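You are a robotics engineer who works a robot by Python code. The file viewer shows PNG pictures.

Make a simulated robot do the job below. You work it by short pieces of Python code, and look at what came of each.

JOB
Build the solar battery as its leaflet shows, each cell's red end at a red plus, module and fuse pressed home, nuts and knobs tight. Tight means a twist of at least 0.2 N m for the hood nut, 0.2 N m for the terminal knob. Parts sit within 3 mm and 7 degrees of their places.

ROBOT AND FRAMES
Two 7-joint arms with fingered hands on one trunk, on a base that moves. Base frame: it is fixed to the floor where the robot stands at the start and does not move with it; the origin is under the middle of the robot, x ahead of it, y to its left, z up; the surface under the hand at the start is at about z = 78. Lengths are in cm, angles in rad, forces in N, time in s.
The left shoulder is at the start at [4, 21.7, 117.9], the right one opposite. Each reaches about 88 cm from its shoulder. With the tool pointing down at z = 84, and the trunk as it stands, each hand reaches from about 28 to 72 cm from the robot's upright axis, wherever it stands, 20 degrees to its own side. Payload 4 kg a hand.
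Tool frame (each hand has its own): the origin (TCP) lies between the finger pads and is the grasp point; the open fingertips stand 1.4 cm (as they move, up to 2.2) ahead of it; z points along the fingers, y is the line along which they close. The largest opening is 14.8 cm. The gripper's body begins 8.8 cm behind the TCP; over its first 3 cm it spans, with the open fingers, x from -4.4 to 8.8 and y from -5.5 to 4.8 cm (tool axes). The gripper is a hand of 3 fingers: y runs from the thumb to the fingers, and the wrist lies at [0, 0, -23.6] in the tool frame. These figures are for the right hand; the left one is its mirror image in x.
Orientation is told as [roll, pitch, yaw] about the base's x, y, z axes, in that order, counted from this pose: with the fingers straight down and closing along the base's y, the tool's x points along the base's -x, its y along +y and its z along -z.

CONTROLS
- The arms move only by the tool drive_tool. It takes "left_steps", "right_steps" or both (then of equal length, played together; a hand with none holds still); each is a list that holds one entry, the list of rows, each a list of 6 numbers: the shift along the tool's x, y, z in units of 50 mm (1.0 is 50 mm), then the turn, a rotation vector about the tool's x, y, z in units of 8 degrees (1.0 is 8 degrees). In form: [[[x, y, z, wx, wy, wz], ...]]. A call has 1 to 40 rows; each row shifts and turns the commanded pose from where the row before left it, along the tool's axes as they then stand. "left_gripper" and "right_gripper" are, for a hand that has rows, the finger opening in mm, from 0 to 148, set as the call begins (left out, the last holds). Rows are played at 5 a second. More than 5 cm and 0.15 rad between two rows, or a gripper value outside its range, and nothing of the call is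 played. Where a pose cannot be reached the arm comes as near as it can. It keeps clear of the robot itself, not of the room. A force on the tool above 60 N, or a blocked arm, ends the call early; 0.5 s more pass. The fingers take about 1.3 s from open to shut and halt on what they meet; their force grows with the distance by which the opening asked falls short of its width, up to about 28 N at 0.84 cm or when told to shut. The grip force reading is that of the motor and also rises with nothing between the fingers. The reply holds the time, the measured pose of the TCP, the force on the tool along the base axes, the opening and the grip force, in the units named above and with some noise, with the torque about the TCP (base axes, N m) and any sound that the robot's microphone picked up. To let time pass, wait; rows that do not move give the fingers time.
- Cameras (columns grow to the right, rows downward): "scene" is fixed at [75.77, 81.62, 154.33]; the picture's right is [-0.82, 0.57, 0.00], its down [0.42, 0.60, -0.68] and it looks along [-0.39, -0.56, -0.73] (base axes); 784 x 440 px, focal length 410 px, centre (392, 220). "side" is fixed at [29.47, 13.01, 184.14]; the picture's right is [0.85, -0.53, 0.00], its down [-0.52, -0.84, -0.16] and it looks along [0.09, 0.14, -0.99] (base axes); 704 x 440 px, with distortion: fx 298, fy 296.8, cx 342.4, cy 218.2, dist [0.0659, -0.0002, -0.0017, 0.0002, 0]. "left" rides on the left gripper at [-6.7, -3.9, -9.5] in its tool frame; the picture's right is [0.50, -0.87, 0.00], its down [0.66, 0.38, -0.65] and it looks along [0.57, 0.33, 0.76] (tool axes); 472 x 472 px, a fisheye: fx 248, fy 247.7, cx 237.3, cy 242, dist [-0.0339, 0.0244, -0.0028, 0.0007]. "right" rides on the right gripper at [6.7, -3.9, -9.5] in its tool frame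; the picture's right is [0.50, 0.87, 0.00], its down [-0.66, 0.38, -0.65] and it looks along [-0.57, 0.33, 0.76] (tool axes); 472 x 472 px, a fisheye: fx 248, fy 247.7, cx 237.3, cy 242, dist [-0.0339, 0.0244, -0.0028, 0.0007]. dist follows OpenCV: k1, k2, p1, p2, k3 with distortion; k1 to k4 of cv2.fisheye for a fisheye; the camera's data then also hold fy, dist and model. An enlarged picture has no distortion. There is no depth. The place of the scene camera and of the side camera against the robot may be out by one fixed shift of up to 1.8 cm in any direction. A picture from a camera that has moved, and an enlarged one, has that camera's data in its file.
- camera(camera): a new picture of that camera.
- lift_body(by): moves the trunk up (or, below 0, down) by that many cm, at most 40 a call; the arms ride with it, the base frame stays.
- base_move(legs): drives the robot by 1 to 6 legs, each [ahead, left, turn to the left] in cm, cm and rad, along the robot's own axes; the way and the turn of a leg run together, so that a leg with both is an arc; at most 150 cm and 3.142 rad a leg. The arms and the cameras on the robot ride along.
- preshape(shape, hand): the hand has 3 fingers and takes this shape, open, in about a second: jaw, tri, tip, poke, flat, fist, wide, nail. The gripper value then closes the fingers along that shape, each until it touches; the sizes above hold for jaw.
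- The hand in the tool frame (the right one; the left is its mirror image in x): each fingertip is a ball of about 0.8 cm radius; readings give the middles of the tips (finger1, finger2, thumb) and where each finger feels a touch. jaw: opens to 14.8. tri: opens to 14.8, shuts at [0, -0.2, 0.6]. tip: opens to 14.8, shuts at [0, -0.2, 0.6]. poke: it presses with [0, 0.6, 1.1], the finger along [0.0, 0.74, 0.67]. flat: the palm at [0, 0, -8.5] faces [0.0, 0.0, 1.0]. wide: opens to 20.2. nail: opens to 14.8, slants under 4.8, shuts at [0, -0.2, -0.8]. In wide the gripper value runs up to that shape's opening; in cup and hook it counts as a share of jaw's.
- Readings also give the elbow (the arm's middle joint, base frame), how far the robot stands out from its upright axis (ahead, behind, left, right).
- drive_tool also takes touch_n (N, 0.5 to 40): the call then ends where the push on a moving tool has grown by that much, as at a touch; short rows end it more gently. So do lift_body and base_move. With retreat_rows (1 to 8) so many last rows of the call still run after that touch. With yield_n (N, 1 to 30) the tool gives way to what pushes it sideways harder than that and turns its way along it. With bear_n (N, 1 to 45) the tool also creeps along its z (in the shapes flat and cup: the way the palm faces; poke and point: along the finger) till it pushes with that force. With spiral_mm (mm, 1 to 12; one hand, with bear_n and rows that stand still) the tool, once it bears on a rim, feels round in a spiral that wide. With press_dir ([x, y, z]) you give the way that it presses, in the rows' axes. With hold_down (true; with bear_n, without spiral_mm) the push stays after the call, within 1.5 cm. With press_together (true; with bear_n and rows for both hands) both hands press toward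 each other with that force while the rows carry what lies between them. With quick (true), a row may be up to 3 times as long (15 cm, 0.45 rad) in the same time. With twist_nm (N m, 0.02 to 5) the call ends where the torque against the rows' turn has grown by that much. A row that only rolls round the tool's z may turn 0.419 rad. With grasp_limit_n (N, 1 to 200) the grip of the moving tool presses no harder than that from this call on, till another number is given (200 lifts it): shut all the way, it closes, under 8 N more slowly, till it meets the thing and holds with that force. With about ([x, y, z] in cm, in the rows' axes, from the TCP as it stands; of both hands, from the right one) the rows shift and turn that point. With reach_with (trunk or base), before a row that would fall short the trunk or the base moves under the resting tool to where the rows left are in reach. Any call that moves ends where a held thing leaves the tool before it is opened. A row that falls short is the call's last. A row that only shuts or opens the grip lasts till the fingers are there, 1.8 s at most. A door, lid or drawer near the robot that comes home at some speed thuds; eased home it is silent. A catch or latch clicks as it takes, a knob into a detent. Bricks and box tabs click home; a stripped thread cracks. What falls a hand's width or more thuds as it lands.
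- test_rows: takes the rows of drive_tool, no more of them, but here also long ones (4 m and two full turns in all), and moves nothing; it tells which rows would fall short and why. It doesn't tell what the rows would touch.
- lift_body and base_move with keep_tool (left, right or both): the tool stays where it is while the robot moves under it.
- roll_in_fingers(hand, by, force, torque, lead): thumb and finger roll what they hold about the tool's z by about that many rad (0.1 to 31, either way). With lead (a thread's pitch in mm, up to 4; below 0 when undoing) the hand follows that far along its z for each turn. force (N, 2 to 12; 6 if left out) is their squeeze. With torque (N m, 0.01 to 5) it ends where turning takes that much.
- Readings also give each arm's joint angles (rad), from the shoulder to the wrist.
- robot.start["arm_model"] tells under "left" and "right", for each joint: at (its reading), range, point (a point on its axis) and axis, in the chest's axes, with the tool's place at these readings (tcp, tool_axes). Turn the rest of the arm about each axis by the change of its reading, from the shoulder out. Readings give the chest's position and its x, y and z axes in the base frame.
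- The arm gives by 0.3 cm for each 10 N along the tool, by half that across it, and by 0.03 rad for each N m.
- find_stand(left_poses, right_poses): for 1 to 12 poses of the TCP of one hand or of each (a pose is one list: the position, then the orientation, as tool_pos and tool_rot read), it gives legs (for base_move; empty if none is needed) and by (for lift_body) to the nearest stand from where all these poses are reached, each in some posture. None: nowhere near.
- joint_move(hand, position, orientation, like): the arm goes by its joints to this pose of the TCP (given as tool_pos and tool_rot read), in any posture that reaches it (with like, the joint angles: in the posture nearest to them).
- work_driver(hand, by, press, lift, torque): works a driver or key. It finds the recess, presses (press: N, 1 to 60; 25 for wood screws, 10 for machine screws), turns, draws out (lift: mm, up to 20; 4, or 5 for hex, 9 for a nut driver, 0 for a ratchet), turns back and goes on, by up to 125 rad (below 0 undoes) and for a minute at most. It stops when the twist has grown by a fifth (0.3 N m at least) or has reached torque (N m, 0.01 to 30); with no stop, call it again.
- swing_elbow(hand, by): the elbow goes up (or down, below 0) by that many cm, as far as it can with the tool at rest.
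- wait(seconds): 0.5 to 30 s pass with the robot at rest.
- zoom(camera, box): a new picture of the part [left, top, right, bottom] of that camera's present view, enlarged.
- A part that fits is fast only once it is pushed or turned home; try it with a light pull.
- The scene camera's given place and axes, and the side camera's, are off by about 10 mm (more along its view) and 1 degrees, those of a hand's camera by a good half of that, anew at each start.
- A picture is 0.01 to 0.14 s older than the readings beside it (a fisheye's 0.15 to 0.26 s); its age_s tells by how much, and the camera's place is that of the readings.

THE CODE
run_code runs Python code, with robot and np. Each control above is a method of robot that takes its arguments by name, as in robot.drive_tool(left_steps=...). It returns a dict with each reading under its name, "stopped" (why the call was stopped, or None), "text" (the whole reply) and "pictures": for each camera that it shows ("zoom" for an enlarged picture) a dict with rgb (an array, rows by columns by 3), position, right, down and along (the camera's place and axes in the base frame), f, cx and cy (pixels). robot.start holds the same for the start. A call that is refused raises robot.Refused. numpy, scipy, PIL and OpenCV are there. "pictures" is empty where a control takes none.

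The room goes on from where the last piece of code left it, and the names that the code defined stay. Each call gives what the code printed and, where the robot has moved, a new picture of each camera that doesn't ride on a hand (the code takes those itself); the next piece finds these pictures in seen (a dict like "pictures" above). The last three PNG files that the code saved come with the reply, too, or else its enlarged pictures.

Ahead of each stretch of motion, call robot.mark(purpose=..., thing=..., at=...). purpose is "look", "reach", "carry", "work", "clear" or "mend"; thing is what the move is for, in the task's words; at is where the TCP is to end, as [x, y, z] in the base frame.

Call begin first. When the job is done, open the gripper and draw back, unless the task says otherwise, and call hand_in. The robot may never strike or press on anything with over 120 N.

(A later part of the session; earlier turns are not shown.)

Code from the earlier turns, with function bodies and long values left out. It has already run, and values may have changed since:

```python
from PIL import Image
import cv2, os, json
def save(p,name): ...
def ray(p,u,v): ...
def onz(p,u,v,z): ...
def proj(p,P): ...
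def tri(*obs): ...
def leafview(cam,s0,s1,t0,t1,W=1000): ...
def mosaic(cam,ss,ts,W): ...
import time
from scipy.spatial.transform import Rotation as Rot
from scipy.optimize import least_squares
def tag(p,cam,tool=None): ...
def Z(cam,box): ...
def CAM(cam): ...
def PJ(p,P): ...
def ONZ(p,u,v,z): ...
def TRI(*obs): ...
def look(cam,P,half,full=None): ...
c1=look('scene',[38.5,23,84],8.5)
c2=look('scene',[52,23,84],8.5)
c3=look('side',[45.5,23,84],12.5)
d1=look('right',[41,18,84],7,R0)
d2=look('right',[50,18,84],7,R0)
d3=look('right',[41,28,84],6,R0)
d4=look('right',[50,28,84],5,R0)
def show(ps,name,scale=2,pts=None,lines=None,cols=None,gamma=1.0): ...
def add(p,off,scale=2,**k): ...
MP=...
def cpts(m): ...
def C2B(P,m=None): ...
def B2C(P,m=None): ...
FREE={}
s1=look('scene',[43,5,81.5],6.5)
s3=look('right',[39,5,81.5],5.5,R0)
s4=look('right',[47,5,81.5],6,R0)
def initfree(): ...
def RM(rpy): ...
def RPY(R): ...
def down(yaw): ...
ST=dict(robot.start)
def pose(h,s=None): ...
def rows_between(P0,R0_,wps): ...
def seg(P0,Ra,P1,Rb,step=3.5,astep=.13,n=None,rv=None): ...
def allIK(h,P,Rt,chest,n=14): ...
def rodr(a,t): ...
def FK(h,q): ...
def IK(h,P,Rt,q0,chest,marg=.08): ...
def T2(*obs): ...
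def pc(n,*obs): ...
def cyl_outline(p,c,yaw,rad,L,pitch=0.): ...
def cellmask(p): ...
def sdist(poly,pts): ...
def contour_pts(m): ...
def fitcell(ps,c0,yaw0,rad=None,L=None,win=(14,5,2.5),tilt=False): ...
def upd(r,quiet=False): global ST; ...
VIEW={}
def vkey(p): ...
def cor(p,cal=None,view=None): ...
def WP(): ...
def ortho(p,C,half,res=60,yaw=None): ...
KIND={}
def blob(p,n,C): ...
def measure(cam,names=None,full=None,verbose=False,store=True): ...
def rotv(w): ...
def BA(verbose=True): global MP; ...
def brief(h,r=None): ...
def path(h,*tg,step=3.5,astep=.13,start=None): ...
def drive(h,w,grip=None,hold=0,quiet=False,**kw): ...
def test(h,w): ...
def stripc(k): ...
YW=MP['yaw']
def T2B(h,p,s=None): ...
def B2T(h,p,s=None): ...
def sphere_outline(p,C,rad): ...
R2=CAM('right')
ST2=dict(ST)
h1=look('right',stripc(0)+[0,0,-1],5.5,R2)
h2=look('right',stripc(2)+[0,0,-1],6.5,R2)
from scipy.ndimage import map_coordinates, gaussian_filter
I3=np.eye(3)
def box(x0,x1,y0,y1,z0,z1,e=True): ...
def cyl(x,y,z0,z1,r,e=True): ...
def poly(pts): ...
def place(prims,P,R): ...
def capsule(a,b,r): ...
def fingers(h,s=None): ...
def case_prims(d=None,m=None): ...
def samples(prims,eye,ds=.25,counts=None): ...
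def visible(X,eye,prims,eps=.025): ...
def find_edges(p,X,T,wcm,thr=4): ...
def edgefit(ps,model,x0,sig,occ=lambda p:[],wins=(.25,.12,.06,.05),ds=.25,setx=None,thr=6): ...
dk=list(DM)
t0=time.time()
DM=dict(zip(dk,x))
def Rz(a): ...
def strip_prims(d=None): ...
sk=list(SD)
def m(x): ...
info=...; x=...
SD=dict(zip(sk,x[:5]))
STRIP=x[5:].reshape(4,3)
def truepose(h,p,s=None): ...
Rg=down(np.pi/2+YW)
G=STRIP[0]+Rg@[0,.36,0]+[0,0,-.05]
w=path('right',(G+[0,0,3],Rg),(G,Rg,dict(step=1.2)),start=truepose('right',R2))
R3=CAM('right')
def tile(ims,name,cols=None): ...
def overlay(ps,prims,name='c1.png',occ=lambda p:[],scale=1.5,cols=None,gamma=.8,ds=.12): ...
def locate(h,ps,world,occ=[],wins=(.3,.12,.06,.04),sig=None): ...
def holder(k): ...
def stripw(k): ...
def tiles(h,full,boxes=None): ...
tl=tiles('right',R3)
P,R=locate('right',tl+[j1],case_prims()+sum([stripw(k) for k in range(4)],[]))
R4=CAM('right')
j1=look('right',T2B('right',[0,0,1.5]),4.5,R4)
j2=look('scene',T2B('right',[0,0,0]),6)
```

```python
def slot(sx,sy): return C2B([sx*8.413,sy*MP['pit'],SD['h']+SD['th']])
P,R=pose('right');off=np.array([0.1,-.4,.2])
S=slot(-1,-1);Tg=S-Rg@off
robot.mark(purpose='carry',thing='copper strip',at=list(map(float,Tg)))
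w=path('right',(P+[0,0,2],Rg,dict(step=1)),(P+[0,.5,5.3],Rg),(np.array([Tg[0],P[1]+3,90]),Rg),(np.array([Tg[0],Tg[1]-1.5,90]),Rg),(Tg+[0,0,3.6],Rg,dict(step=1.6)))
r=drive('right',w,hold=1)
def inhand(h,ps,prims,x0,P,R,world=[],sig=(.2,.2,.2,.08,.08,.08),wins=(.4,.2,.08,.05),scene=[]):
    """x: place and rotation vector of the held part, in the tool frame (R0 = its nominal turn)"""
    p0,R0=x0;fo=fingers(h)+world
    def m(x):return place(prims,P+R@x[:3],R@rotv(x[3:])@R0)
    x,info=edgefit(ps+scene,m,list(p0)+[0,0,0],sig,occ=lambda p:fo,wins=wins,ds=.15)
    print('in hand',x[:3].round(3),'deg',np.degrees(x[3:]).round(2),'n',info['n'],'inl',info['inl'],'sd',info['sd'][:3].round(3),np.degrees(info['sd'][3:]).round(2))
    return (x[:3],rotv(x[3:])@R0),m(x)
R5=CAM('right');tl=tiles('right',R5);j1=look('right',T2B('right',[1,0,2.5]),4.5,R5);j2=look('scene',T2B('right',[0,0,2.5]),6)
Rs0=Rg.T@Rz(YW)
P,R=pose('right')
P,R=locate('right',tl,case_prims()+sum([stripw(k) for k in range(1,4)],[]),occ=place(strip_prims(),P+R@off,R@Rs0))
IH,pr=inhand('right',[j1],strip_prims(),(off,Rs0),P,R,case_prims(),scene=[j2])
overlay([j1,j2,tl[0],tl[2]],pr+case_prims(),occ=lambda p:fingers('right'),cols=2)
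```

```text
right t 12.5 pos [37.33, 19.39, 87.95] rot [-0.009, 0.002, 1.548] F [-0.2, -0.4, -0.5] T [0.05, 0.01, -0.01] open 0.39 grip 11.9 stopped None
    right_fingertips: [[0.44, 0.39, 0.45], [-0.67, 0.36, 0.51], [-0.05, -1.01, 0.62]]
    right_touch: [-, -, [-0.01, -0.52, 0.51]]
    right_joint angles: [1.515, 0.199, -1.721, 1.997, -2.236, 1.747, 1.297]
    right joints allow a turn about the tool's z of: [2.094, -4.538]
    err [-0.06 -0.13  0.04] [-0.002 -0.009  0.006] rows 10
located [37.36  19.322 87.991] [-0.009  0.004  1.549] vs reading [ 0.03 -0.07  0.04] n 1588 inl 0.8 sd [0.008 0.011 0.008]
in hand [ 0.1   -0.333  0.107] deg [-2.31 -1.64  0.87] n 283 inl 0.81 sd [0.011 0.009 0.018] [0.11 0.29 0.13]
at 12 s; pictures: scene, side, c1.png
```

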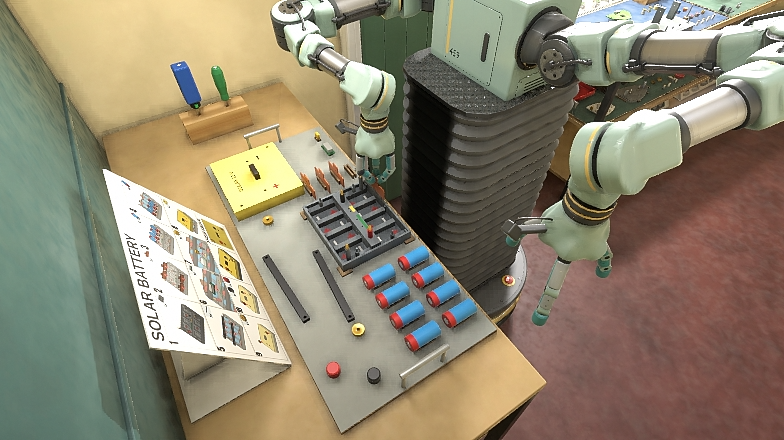

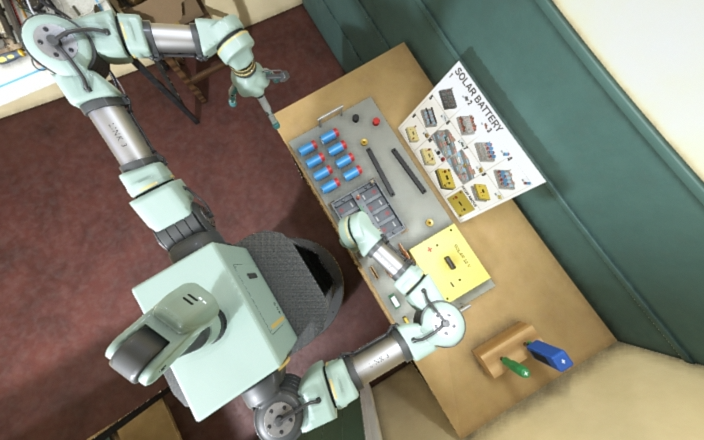

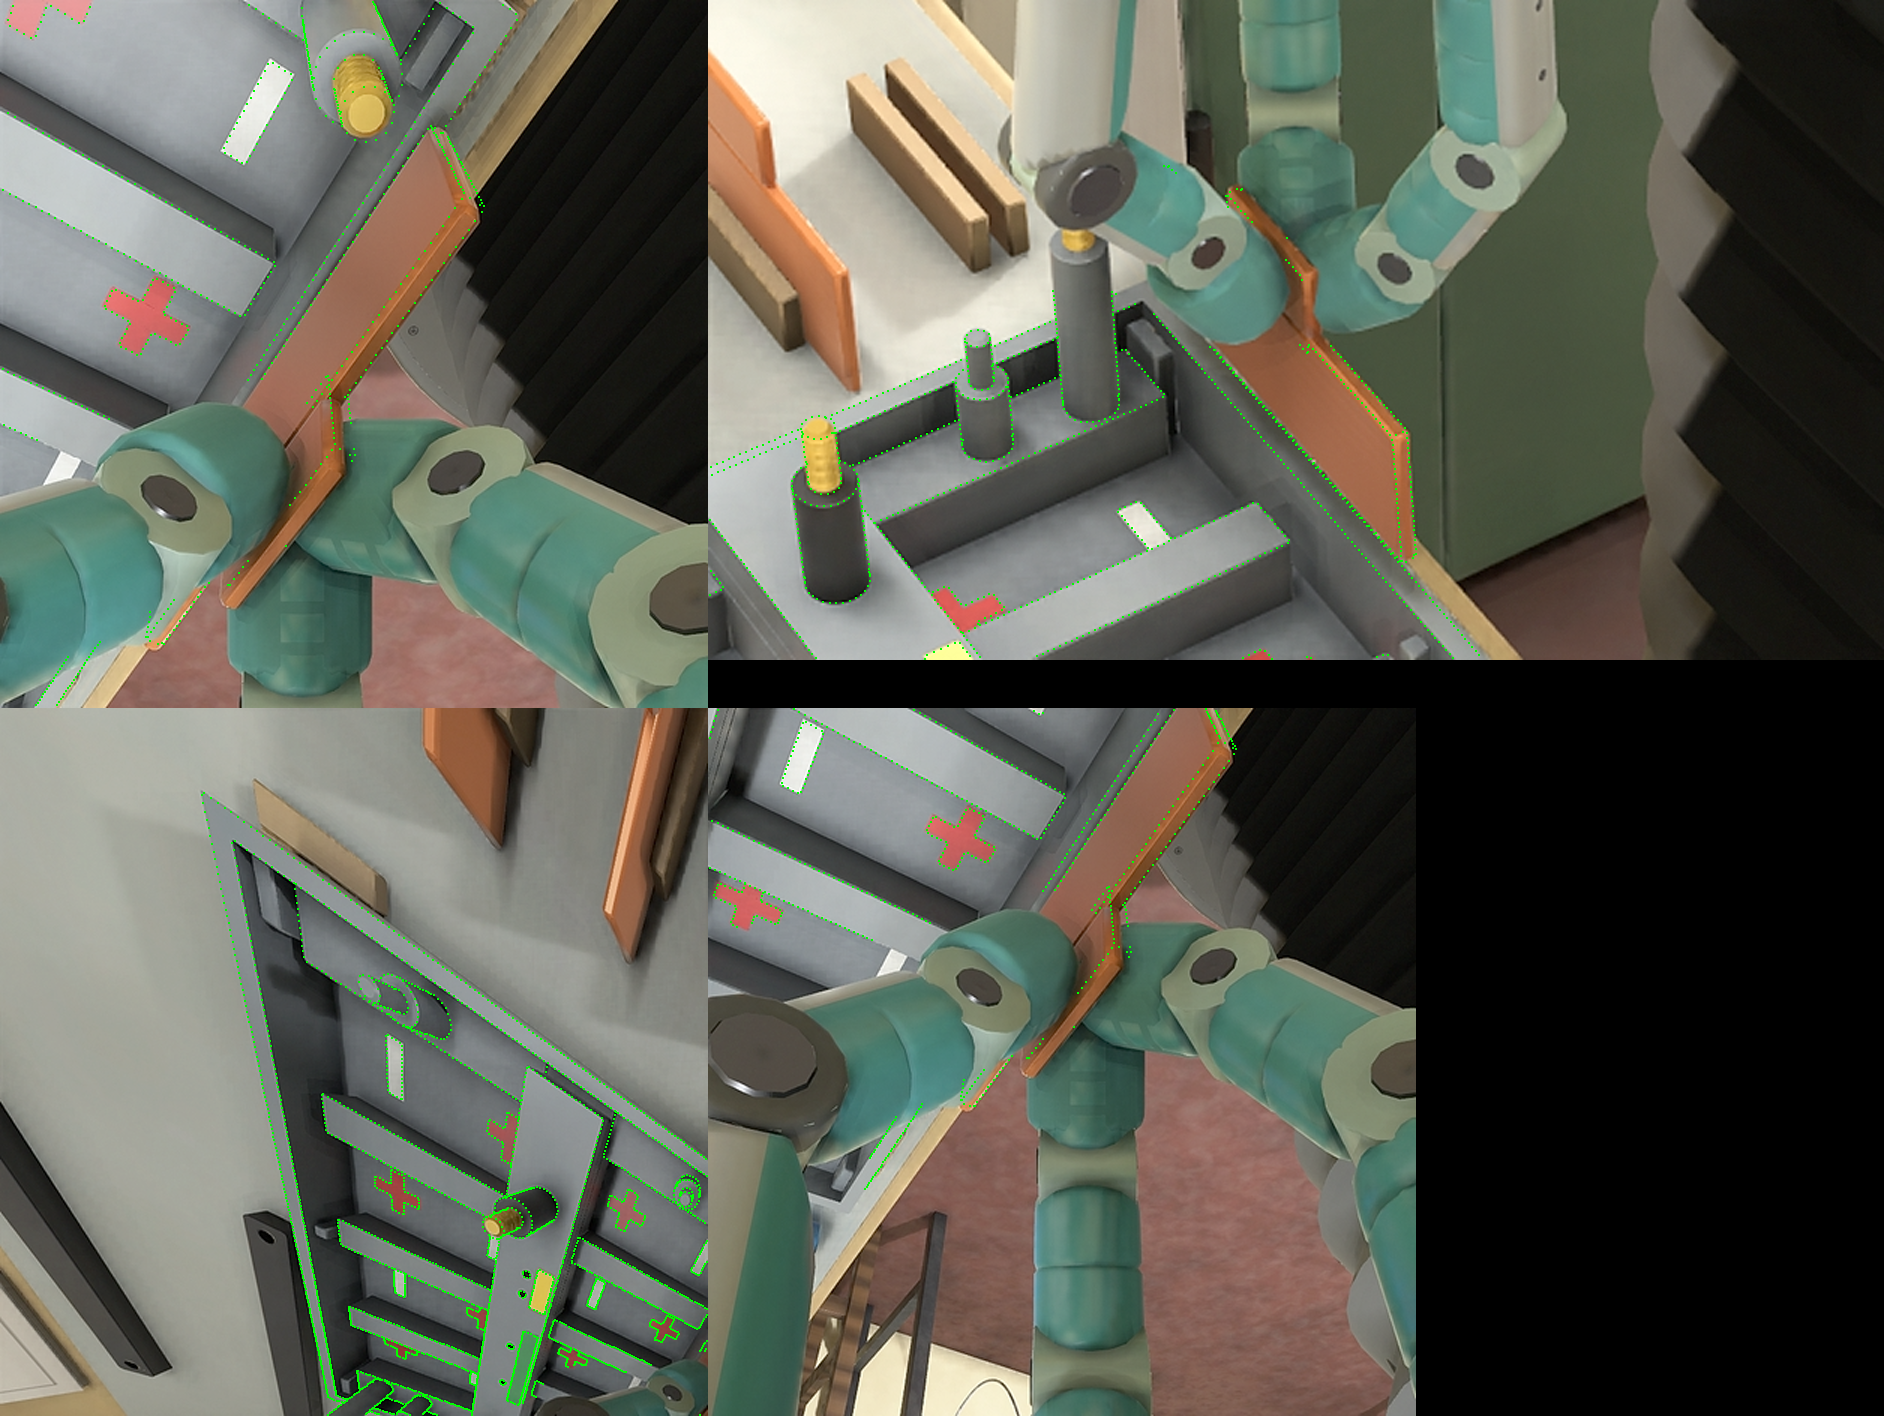

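```python
def tool_for(IH,Pobj,Robj):
    R=Robj@IH[1].T;return Pobj-R@IH[0],R
def strip_down(sx,sy,IH,P,R):
    S=slot(sx,sy);Ro=Rz(YW);ex=Ro[:,0]*sx
    wp=[(2.85,-.15),(2.25,-.15),(1.8,0.02),(1.3,.01),(.8,0),(.35,0),(0,0),(-.15,0)]
    w=[(P,R)]
    for z,dx in wp: w+=seg(*w[-1],*tool_for(IH,S+ex*dx+[0,0,z],Ro))
    r=drive('right',w,touch_n=3);print('strip bottom at',(pose('right')[0]+pose('right')[1]@IH[0]-S).round(2));return r
r=strip_down(-1,-1,IH,P,R)
def strip_check(IH,world):
    Rf=CAM('right');tl=tiles('right',Rf);j1=look('right',T2B('right',[1,0,2.5]),4.5,Rf);j2=look('scene',T2B('right',[0,0,2.5]),6)
    P,R=pose('right')
    P,R=locate('right',tl,world,occ=place(strip_prims(),P+R@IH[0],R@IH[1]))
    IH,pr=inhand('right',[j1],strip_prims(),IH,P,R,world,scene=[j2])
    print('strip in case',B2C(P+R@IH[0]).round(2),'tilt',np.degrees(Rot.from_matrix(Rz(-YW)@R@IH[1]).as_rotvec()).round(1))
    overlay([j1,j2],pr+world,occ=lambda p:fingers('right'));return IH,P,R
IH,P,R=strip_check(IH,case_prims())
```

```text
right t 14.7 pos [37.35, 19.63, 84.95] rot [-0.035, 0.03, 1.553] F [-0.6, -0.7, -0.3] T [0.03, 0.03, 0.0] open 0.39 grip 12.0 stopped stopped in row 7 (right hand): the force on the tool changed by as much as was asked; the commanded pose now lies on the row's line, as far along as the tool got
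    right_fingertips: [[0.44, 0.39, 0.45], [-0.67, 0.36, 0.51], [0.01, -1.01, 0.51]]
    right_touch: [-, -, [-0.02, -0.54, 0.5]]
    right_joint angles: [1.477, 0.168, -1.778, 1.972, -2.306, 1.728, 1.321]
    right joints allow a turn about the tool's z of: [2.094, -4.538]
    stopped in row 7 (right hand): the force on the tool changed by as much as was asked; the commanded pose now lies on the row's line, as far along as the tool got
    err [-0.1   0.11  0.9 ] [-0.001  0.005 -0.004] rows 8
strip bottom at [-0.1   0.11  0.75]
located [37.328 19.819 84.894] [-0.037  0.031  1.554] vs reading [-0.02  0.19 -0.06] n 1212 inl 0.84 sd [0.007 0.01  0.008]
in hand [ 0.144 -0.22   0.071] deg [ 4.01 -3.73 -1.24] n 145 inl 0.59 sd [0.022 0.017 0.03 ] [0.23 0.52 0.23]
strip in case [-8.66 -4.35  5.48] tilt [ 3.6 -3.7  1.3]
at 15 s; pictures: scene, side, c1.png
```

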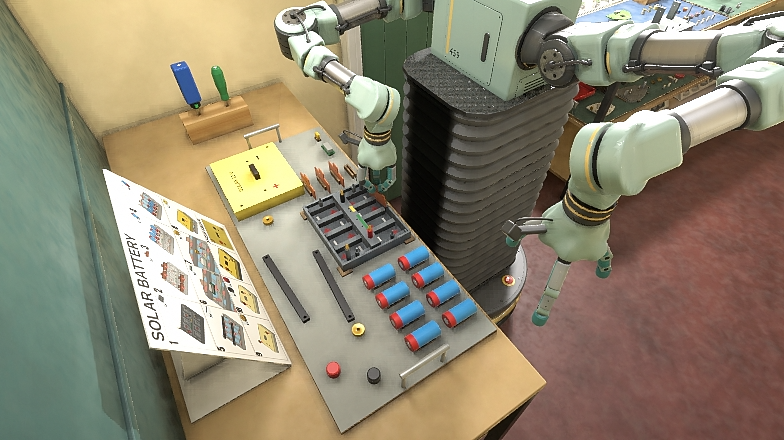

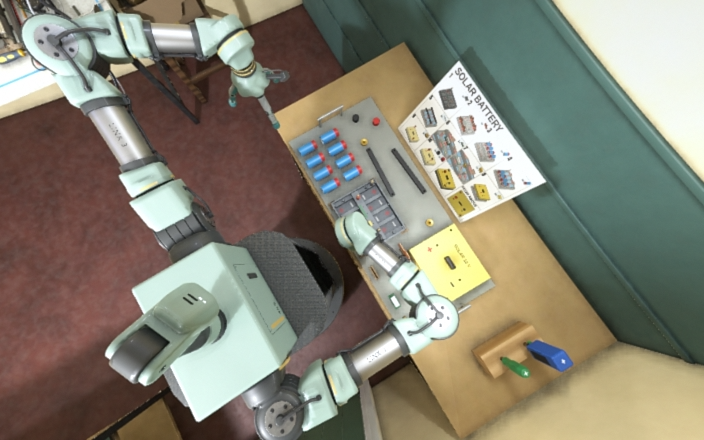

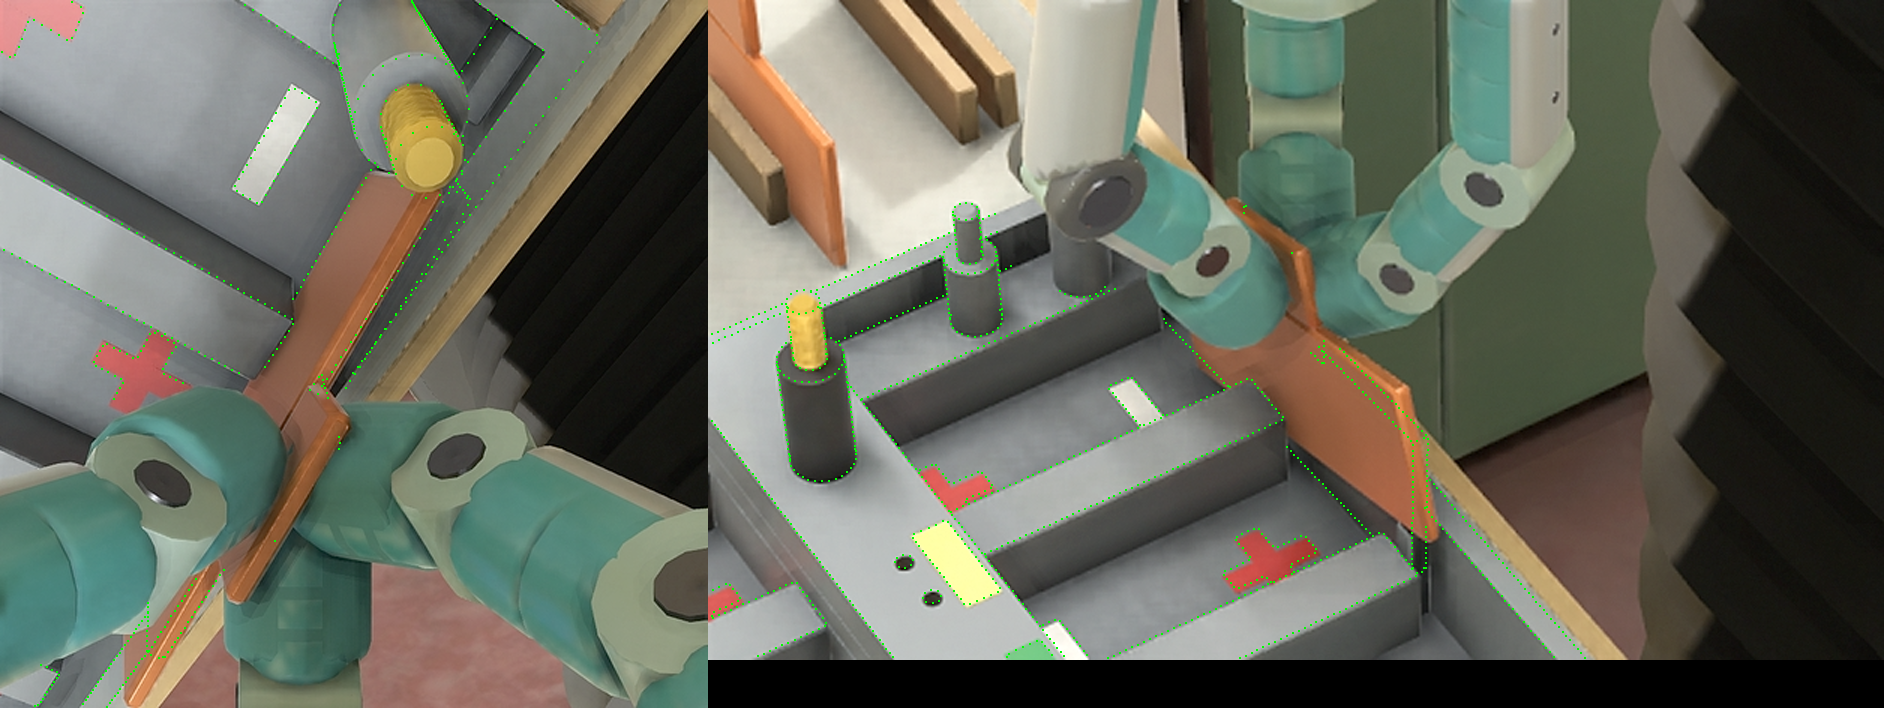

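```python
Rf=CAM('right');j1=look('right',T2B('right',[1,0,2.5]),4.5,Rf);j2=look('scene',T2B('right',[0,0,2.5]),5);j3=look('side',T2B('right',[0,0,2.5]),7)
Rt=Rz(YW)@rotv([np.radians(15),0,0])
IH2,pr=inhand('right',[j1],strip_prims(),(IH[0],R.T@Rt),P,R,case_prims(),scene=[j2],sig=(.3,.3,.3,.15,.15,.1),wins=(.6,.3,.15,.08,.05))
Ro=R@IH2[1];Po=P+R@IH2[0]
print(B2C(Po),np.degrees(Rot.from_matrix(Rz(-YW)@Ro).as_rotvec()))
for y in(-1,1):print('bottom corner',B2C(Po+Ro@[0,y*SD['L'],-SD['h']-SD['th']]))
SP=dict(m=.2,e=8.95,z=2.15,x=8.25)
def stop_prims(d=None):
    d=d or SP;o=[];a=MP['A']-DM['w'];b=MP['B']-DM['w']
    for s in(-1,1):
        o+=[box(s*d['x'],s*a,-d['m'],d['m'],0,d['z']),box(s*d['x'],s*a,d['e'],b,0,d['z']),box(s*d['x'],s*a,-b,-d['e'],0,d['z'])]
    return place(o,C2B([0,0,0]),Rz(YW))
cp_=case_prims()
x,info=edgefit([c1,c2,c3,d2,d4],lambda x:stop_prims(dict(zip(SP,x))),list(SP.values()),[.15]*4,occ=lambda p:cp_,wins=(.15,.08,.04),ds=.06)
SP=dict(zip(SP,x));print(SP,info)
overlay([j1,j2,look('scene',C2B([-8.4,0,2]),4)],pr+stop_prims(),occ=lambda p:fingers('right')+cp_,cols=2)
overlay([c1],stop_prims(),'c2.png',occ=lambda p:cp_,scale=2,ds=.06)
```

```text
in hand [ 0.251 -0.204 -0.165] deg [ 2.71  0.49 -1.1 ] n 182 inl 0.68 sd [0.017 0.011 0.019] [0.15 0.28 0.13]
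[-8.681 -4.453  5.715] [14.502 -2.513  1.512]
bottom corner [-8.361 -7.369  0.062]
bottom corner [-8.618  0.846  2.182]
{'m': np.float64(0.23009625823467367), 'e': np.float64(8.991203194442813), 'z': np.float64(2.089780091963777), 'x': np.float64(8.258139898631097)} {'n': 957, 'inl': 0.65, 'sd': array([0.005, 0.006, 0.006, 0.003])}
at 15 s; pictures: c1.png, c2.png
```

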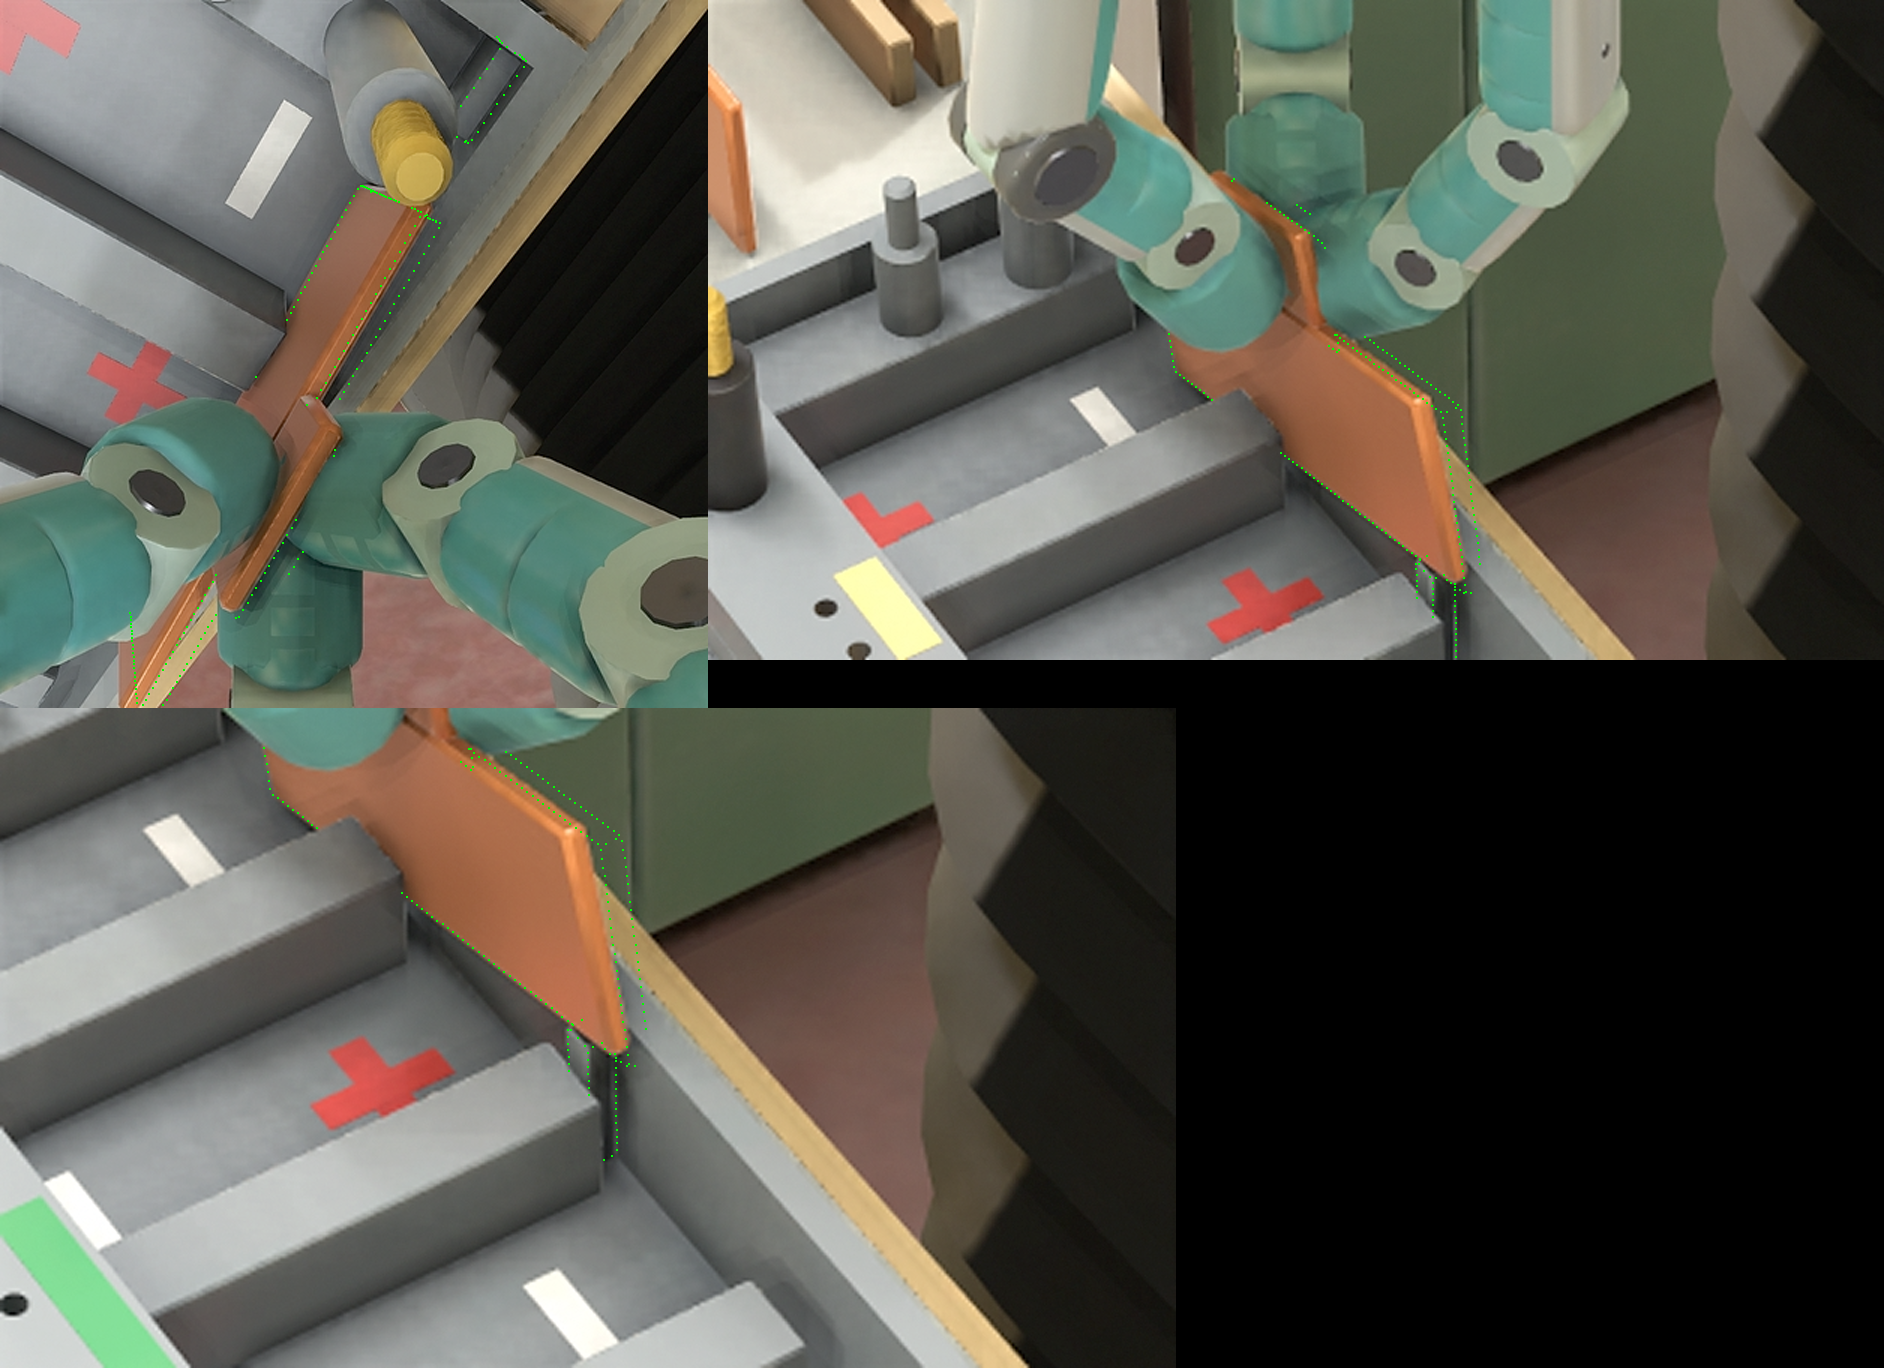

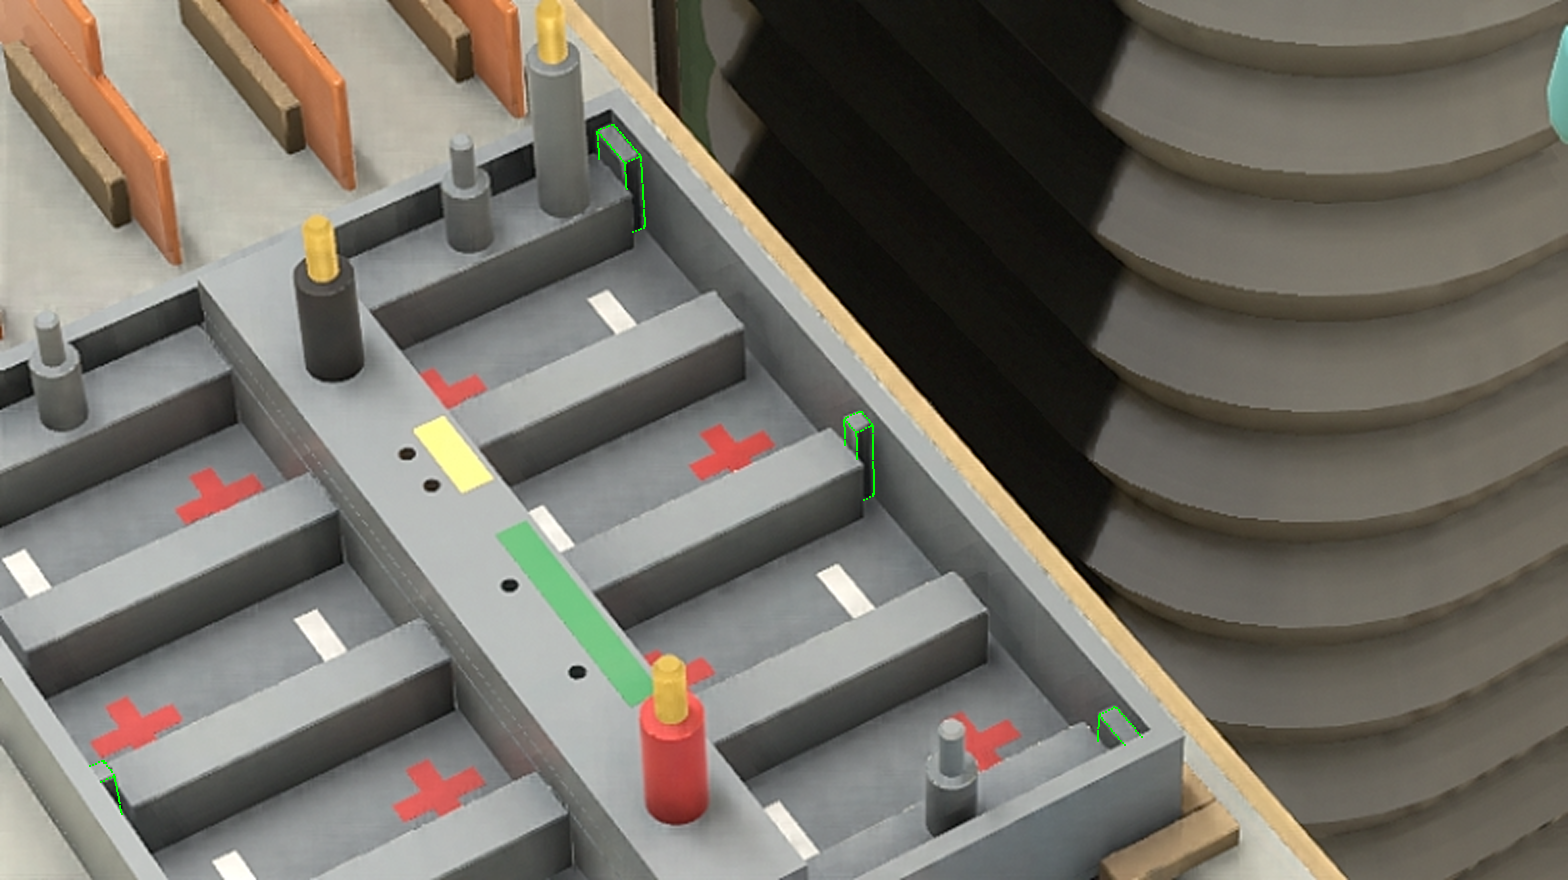

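```python
def onplane(p,u,v,P0,n):
    o,d=ray(cor(p),u,v);return o+d*((P0-o)@n)/(d@n)
for nm,(u,v) in dict(top=(1421,399),bot=(1458,578),tabA=(1299,234),tabB=(1219,174)).items():
    print(nm,B2C(onplane(j2,(u-708)/1.5,v/1.5,C2B([-8.41,0,0]),Rz(YW)[:,0])))
print('tabA',B2C(TRI((j2,(1299-708)/1.5,234/1.5),(j1,228/1.5,606/1.5))[0]),'tabB',B2C(TRI((j2,(1219-708)/1.5,174/1.5),(j1,335/1.5,430/1.5))[0]))
Rt=Rz(YW)@rotv([np.radians(14.5),0,0])
IH2,pr=inhand('right',[j1],strip_prims(),(R.T@(C2B([-8.43,-4.5,5.6])-P),R.T@Rt),P,R,case_prims()+stop_prims(),scene=[j2],sig=(.2,.1,.2,.02,.05,.02),wins=(.15,.08,.05))
Ro=R@IH2[1];Po=P+R@IH2[0]
print(B2C(Po),np.degrees(Rot.from_matrix(Rz(-YW)@Ro).as_rotvec()))
for y in(-1,1):print('bottom corner',B2C(Po+Ro@[0,y*SD['L'],-SD['h']-SD['th']]))
overlay([j1,j2],pr,occ=lambda p:fingers('right')+cp_)
```

```text
top [-8.41  -0.244  5.406]
bot [-8.409  0.714  2.472]
tabA [-8.415 -3.634  5.963]
tabB [-8.418 -5.984  5.296]
tabA [-8.292 -3.435  6.181] tabB [-8.361 -5.941  5.331]
in hand [ 0.437 -0.561 -0.208] deg [-0.58 -1.77 -0.15] n 292 inl 0.7 sd [0.01  0.009 0.015] [0.14 0.25 0.12]
[-8.324 -4.634  5.777] [16.257  0.63   0.122]
bottom corner [-8.378 -7.379  0.03 ]
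bottom corner [-8.372  0.77   2.406]
at 15 s; pictures: c1.png
```

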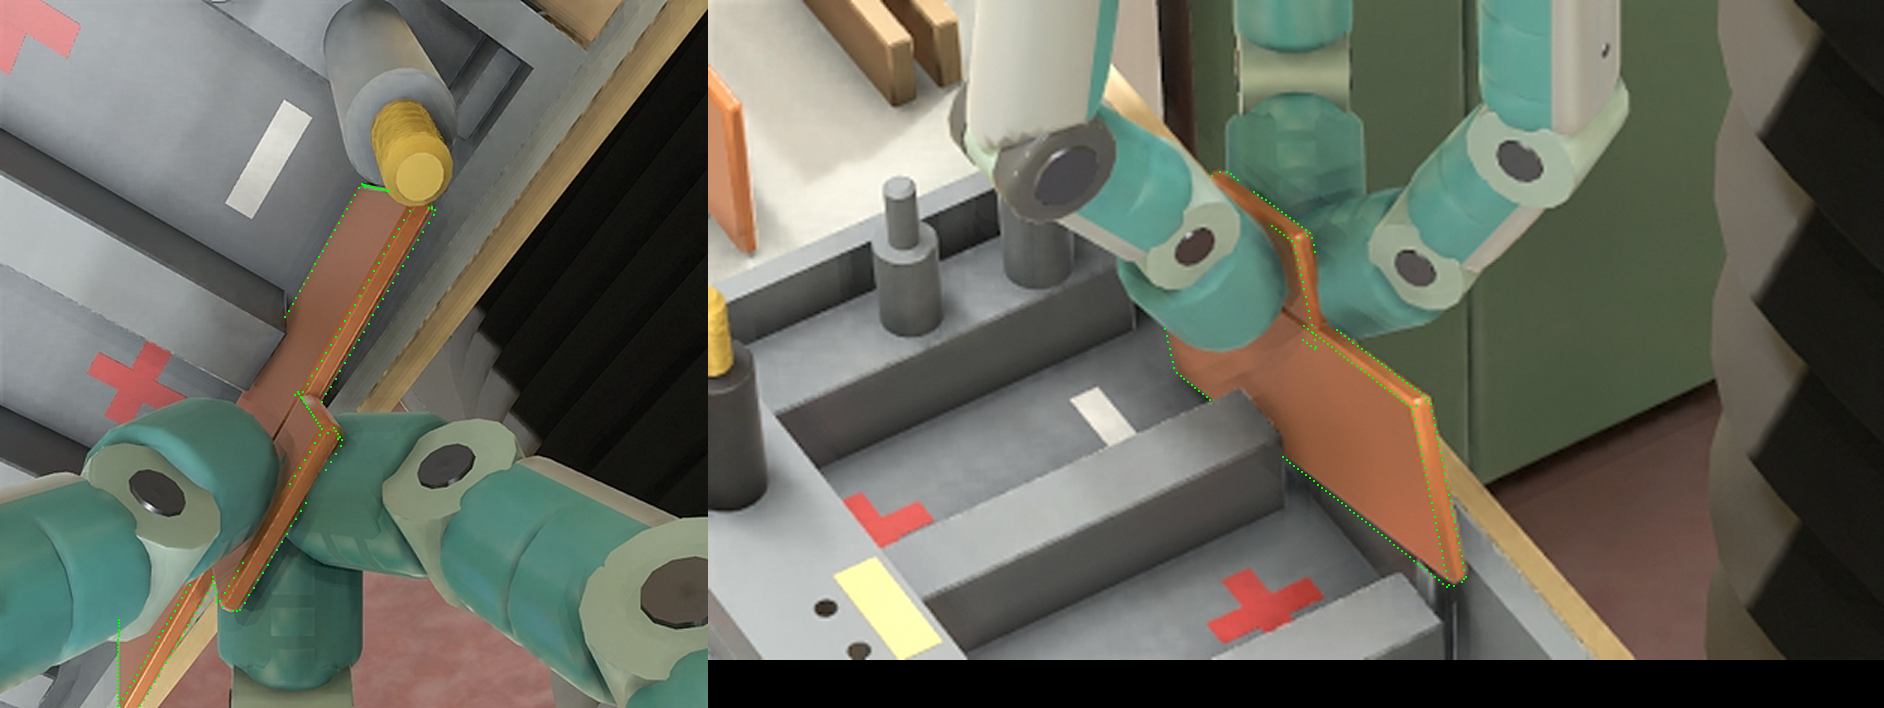

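```python
def strip_pose(sx,end,yc,zc,tilt,dx=0):
    """pose from its low corner (end=-1: the -y end) in case coordinates"""
    Ro=Rz(YW)@rotv([-end*np.radians(tilt),0,0]);c=C2B([sx*(8.413+dx),yc,zc])
    return c-Ro@[0,end*SD['L'],-SD['h']-SD['th']],Ro
def strip_check(IH,world,wins=(.3,.15,.08,.05),loc=None):
    Rf=CAM('right');tl=tiles('right',Rf);j1=look('right',T2B('right',[1,0,2.5]),4.5,Rf);j2=look('scene',T2B('right',[0,0,2.5]),6)
    P,R=pose('right')
    P,R=locate('right',tl,loc or world,occ=place(strip_prims(),P+R@IH[0],R@IH[1]))
    IH,pr=inhand('right',[j1],strip_prims(),IH,P,R,world,scene=[j2],wins=wins)
    Ro=R@IH[1];Po=P+R@IH[0]
    print('strip in case',B2C(Po).round(2),'tilt',np.degrees(Rot.from_matrix(Rz(-YW)@Ro).as_rotvec()).round(1),'corners',[B2C(Po+Ro@[0,y*SD['L'],-SD['h']-SD['th']]).round(2) for y in(-1,1)])
    overlay([j1,j2],pr+world,occ=lambda p:fingers('right'));return IH,P,R
IH=IH2
robot.mark(purpose='mend',thing='copper strip',at=list(map(float,tool_for(IH,slot(-1,-1),Rz(YW))[0])))
w=[(P,R)]
for a in((-7.6,.45,14),(-8.2,1.0,10),(-8.8,1.55,5.5)): w+=seg(*w[-1],*tool_for(IH,*strip_pose(-1,-1,*a)))
if test('right',w):r=drive('right',w,hold=1)
WORLD=case_prims()+stop_prims()
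IH,P,R=strip_check(IH,WORLD)
```

```text
every row is in reach
right t 16.0 pos [37.25, 19.3, 85.73] rot [-0.046, 0.213, 1.55] F [0.1, -0.2, -1.6] T [-0.01, -0.01, -0.01] open 0.4 grip 12.0 stopped None
    right_fingertips: [[0.44, 0.39, 0.45], [-0.67, 0.36, 0.51], [0.01, -1.01, 0.51]]
    right_touch: [-, -, [0.11, -0.48, 0.57]]
    right_joint angles: [1.55, 0.042, -1.848, 1.881, -2.25, 1.852, 1.281]
    right joints allow a turn about the tool's z of: [2.094, -4.363]
    err [ 0.01 -0.07  0.01] [ 0.006 -0.    -0.   ] rows 4
located [37.298 19.376 85.802] [-0.046  0.213  1.552] vs reading [0.05 0.08 0.07] n 1264 inl 0.76 sd [0.009 0.011 0.01 ]
in hand [ 0.37  -0.588 -0.124] deg [-0.31  1.49 -0.72] n 348 inl 0.79 sd [0.01  0.008 0.016] [0.1  0.28 0.12]
strip in case [-8.31 -4.98  6.67] tilt [4.3 0.4 0.7] corners [array([-8.31, -8.86,  1.62]), array([-8.4 , -0.39,  2.25])]
at 16 s; pictures: scene, side, c1.png
```

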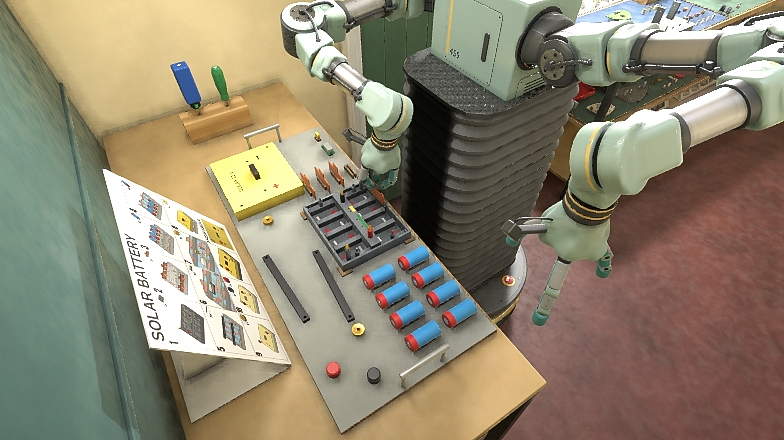

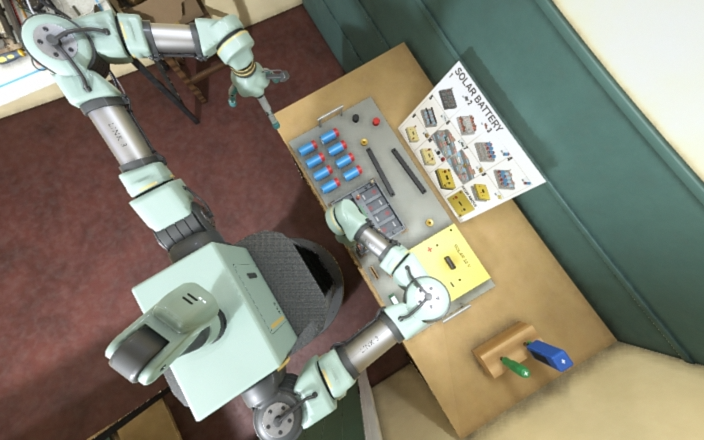

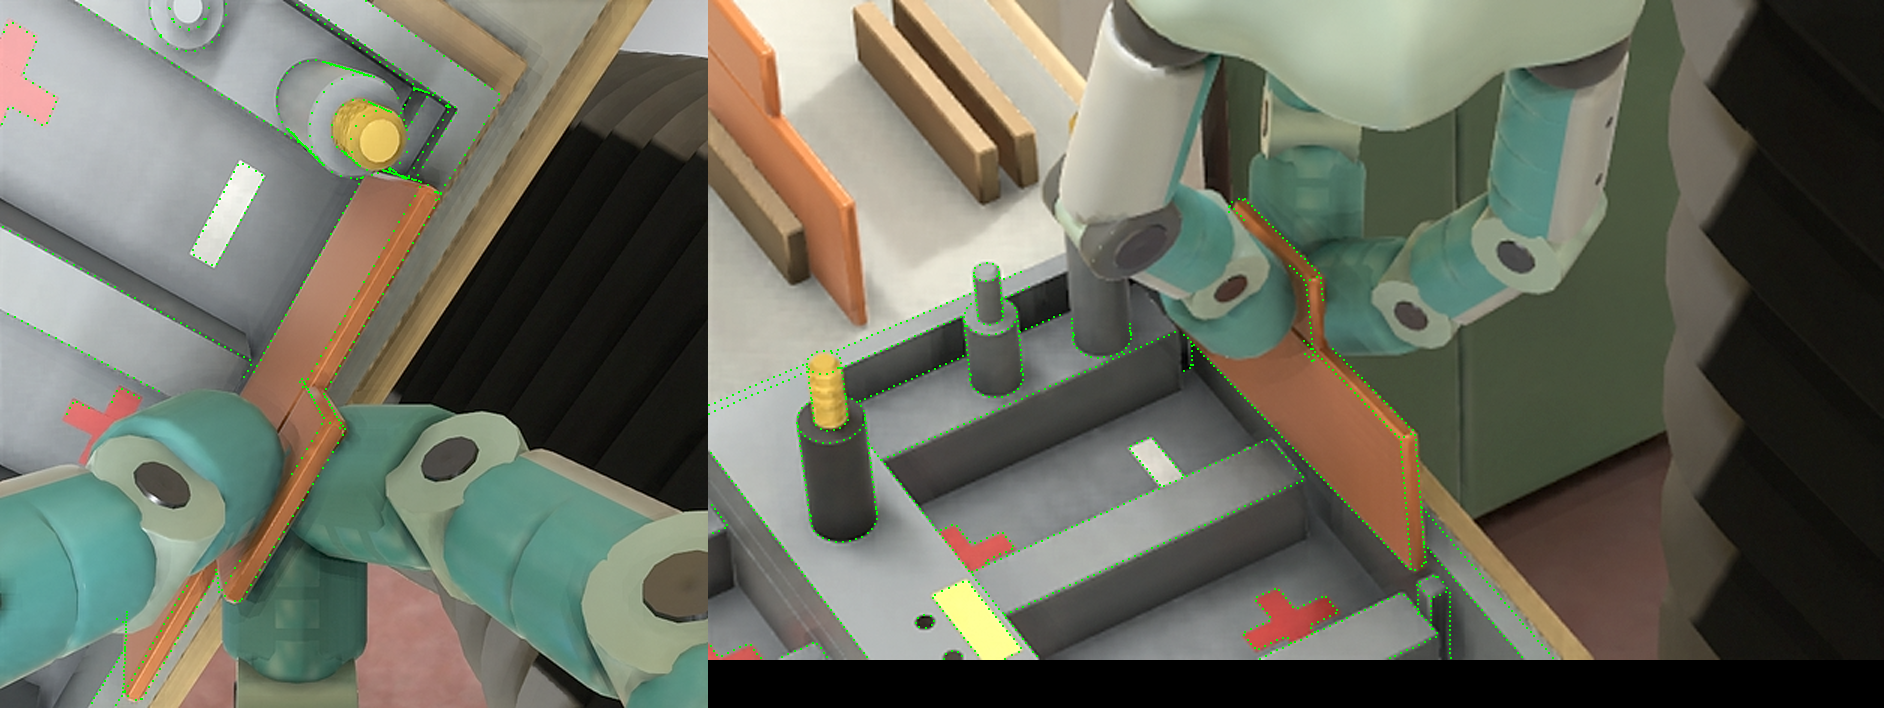

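```python
robot.mark(purpose='carry',thing='copper strip',at=list(map(float,tool_for(IH,slot(-1,-1),Rz(YW))[0])))
w=[(P,R)]
for a in((-8.92,1.6,4,.08),(-8.92,1.2,3,.06),(-8.88,.8,1.5,.02),(-8.86,.35,0,0),(-8.86,0.05,0,0),(-8.86,-.15,0,0)): w+=seg(*w[-1],*tool_for(IH,*strip_pose(-1,-1,*a)))
r=drive('right',w,touch_n=3)
IH,P,R=strip_check(IH,WORLD)
```

```text
right t 18.2 pos [37.25, 19.74, 83.86] rot [-0.052, 0.294, 1.534] F [0.2, 0.3, -1.1] T [0.01, -0.01, 0.01] open 0.4 grip 12.1 stopped stopped in row 6 (right hand): the force on the tool changed by as much as was asked; the commanded pose now lies on the row's line, as far along as the tool got
    right_fingertips: [[0.44, 0.39, 0.45], [-0.67, 0.36, 0.51], [0.01, -1.01, 0.51]]
    right_touch: [-, -, [-0.03, -0.49, 0.51]]
    right_joint angles: [1.532, -0.031, -1.906, 1.796, -2.251, 1.88, 1.274]
    right joints allow a turn about the tool's z of: [2.094, -4.363]
    stopped in row 6 (right hand): the force on the tool changed by as much as was asked; the commanded pose now lies on the row's line, as far along as the tool got
    err [0.03 0.01 0.16] [-0.006  0.002 -0.005] rows 6
located [37.216 19.835 83.833] [-0.053  0.295  1.536] vs reading [-0.03  0.1  -0.03] n 1167 inl 0.82 sd [0.009 0.01  0.008]
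in hand [ 0.418 -0.572 -0.093] deg [ 0.73 -0.26 -0.2 ] n 237 inl 0.86 sd [0.01  0.011 0.02 ] [0.27 0.33 0.13]
strip in case [-8.43 -4.56  4.71] tilt [-0.2 -0.6  0.2] corners [array([-8.37, -8.82, -0.02]), array([-8.39, -0.34, -0.05])]
at 18 s; pictures: scene, side, c1.png
```

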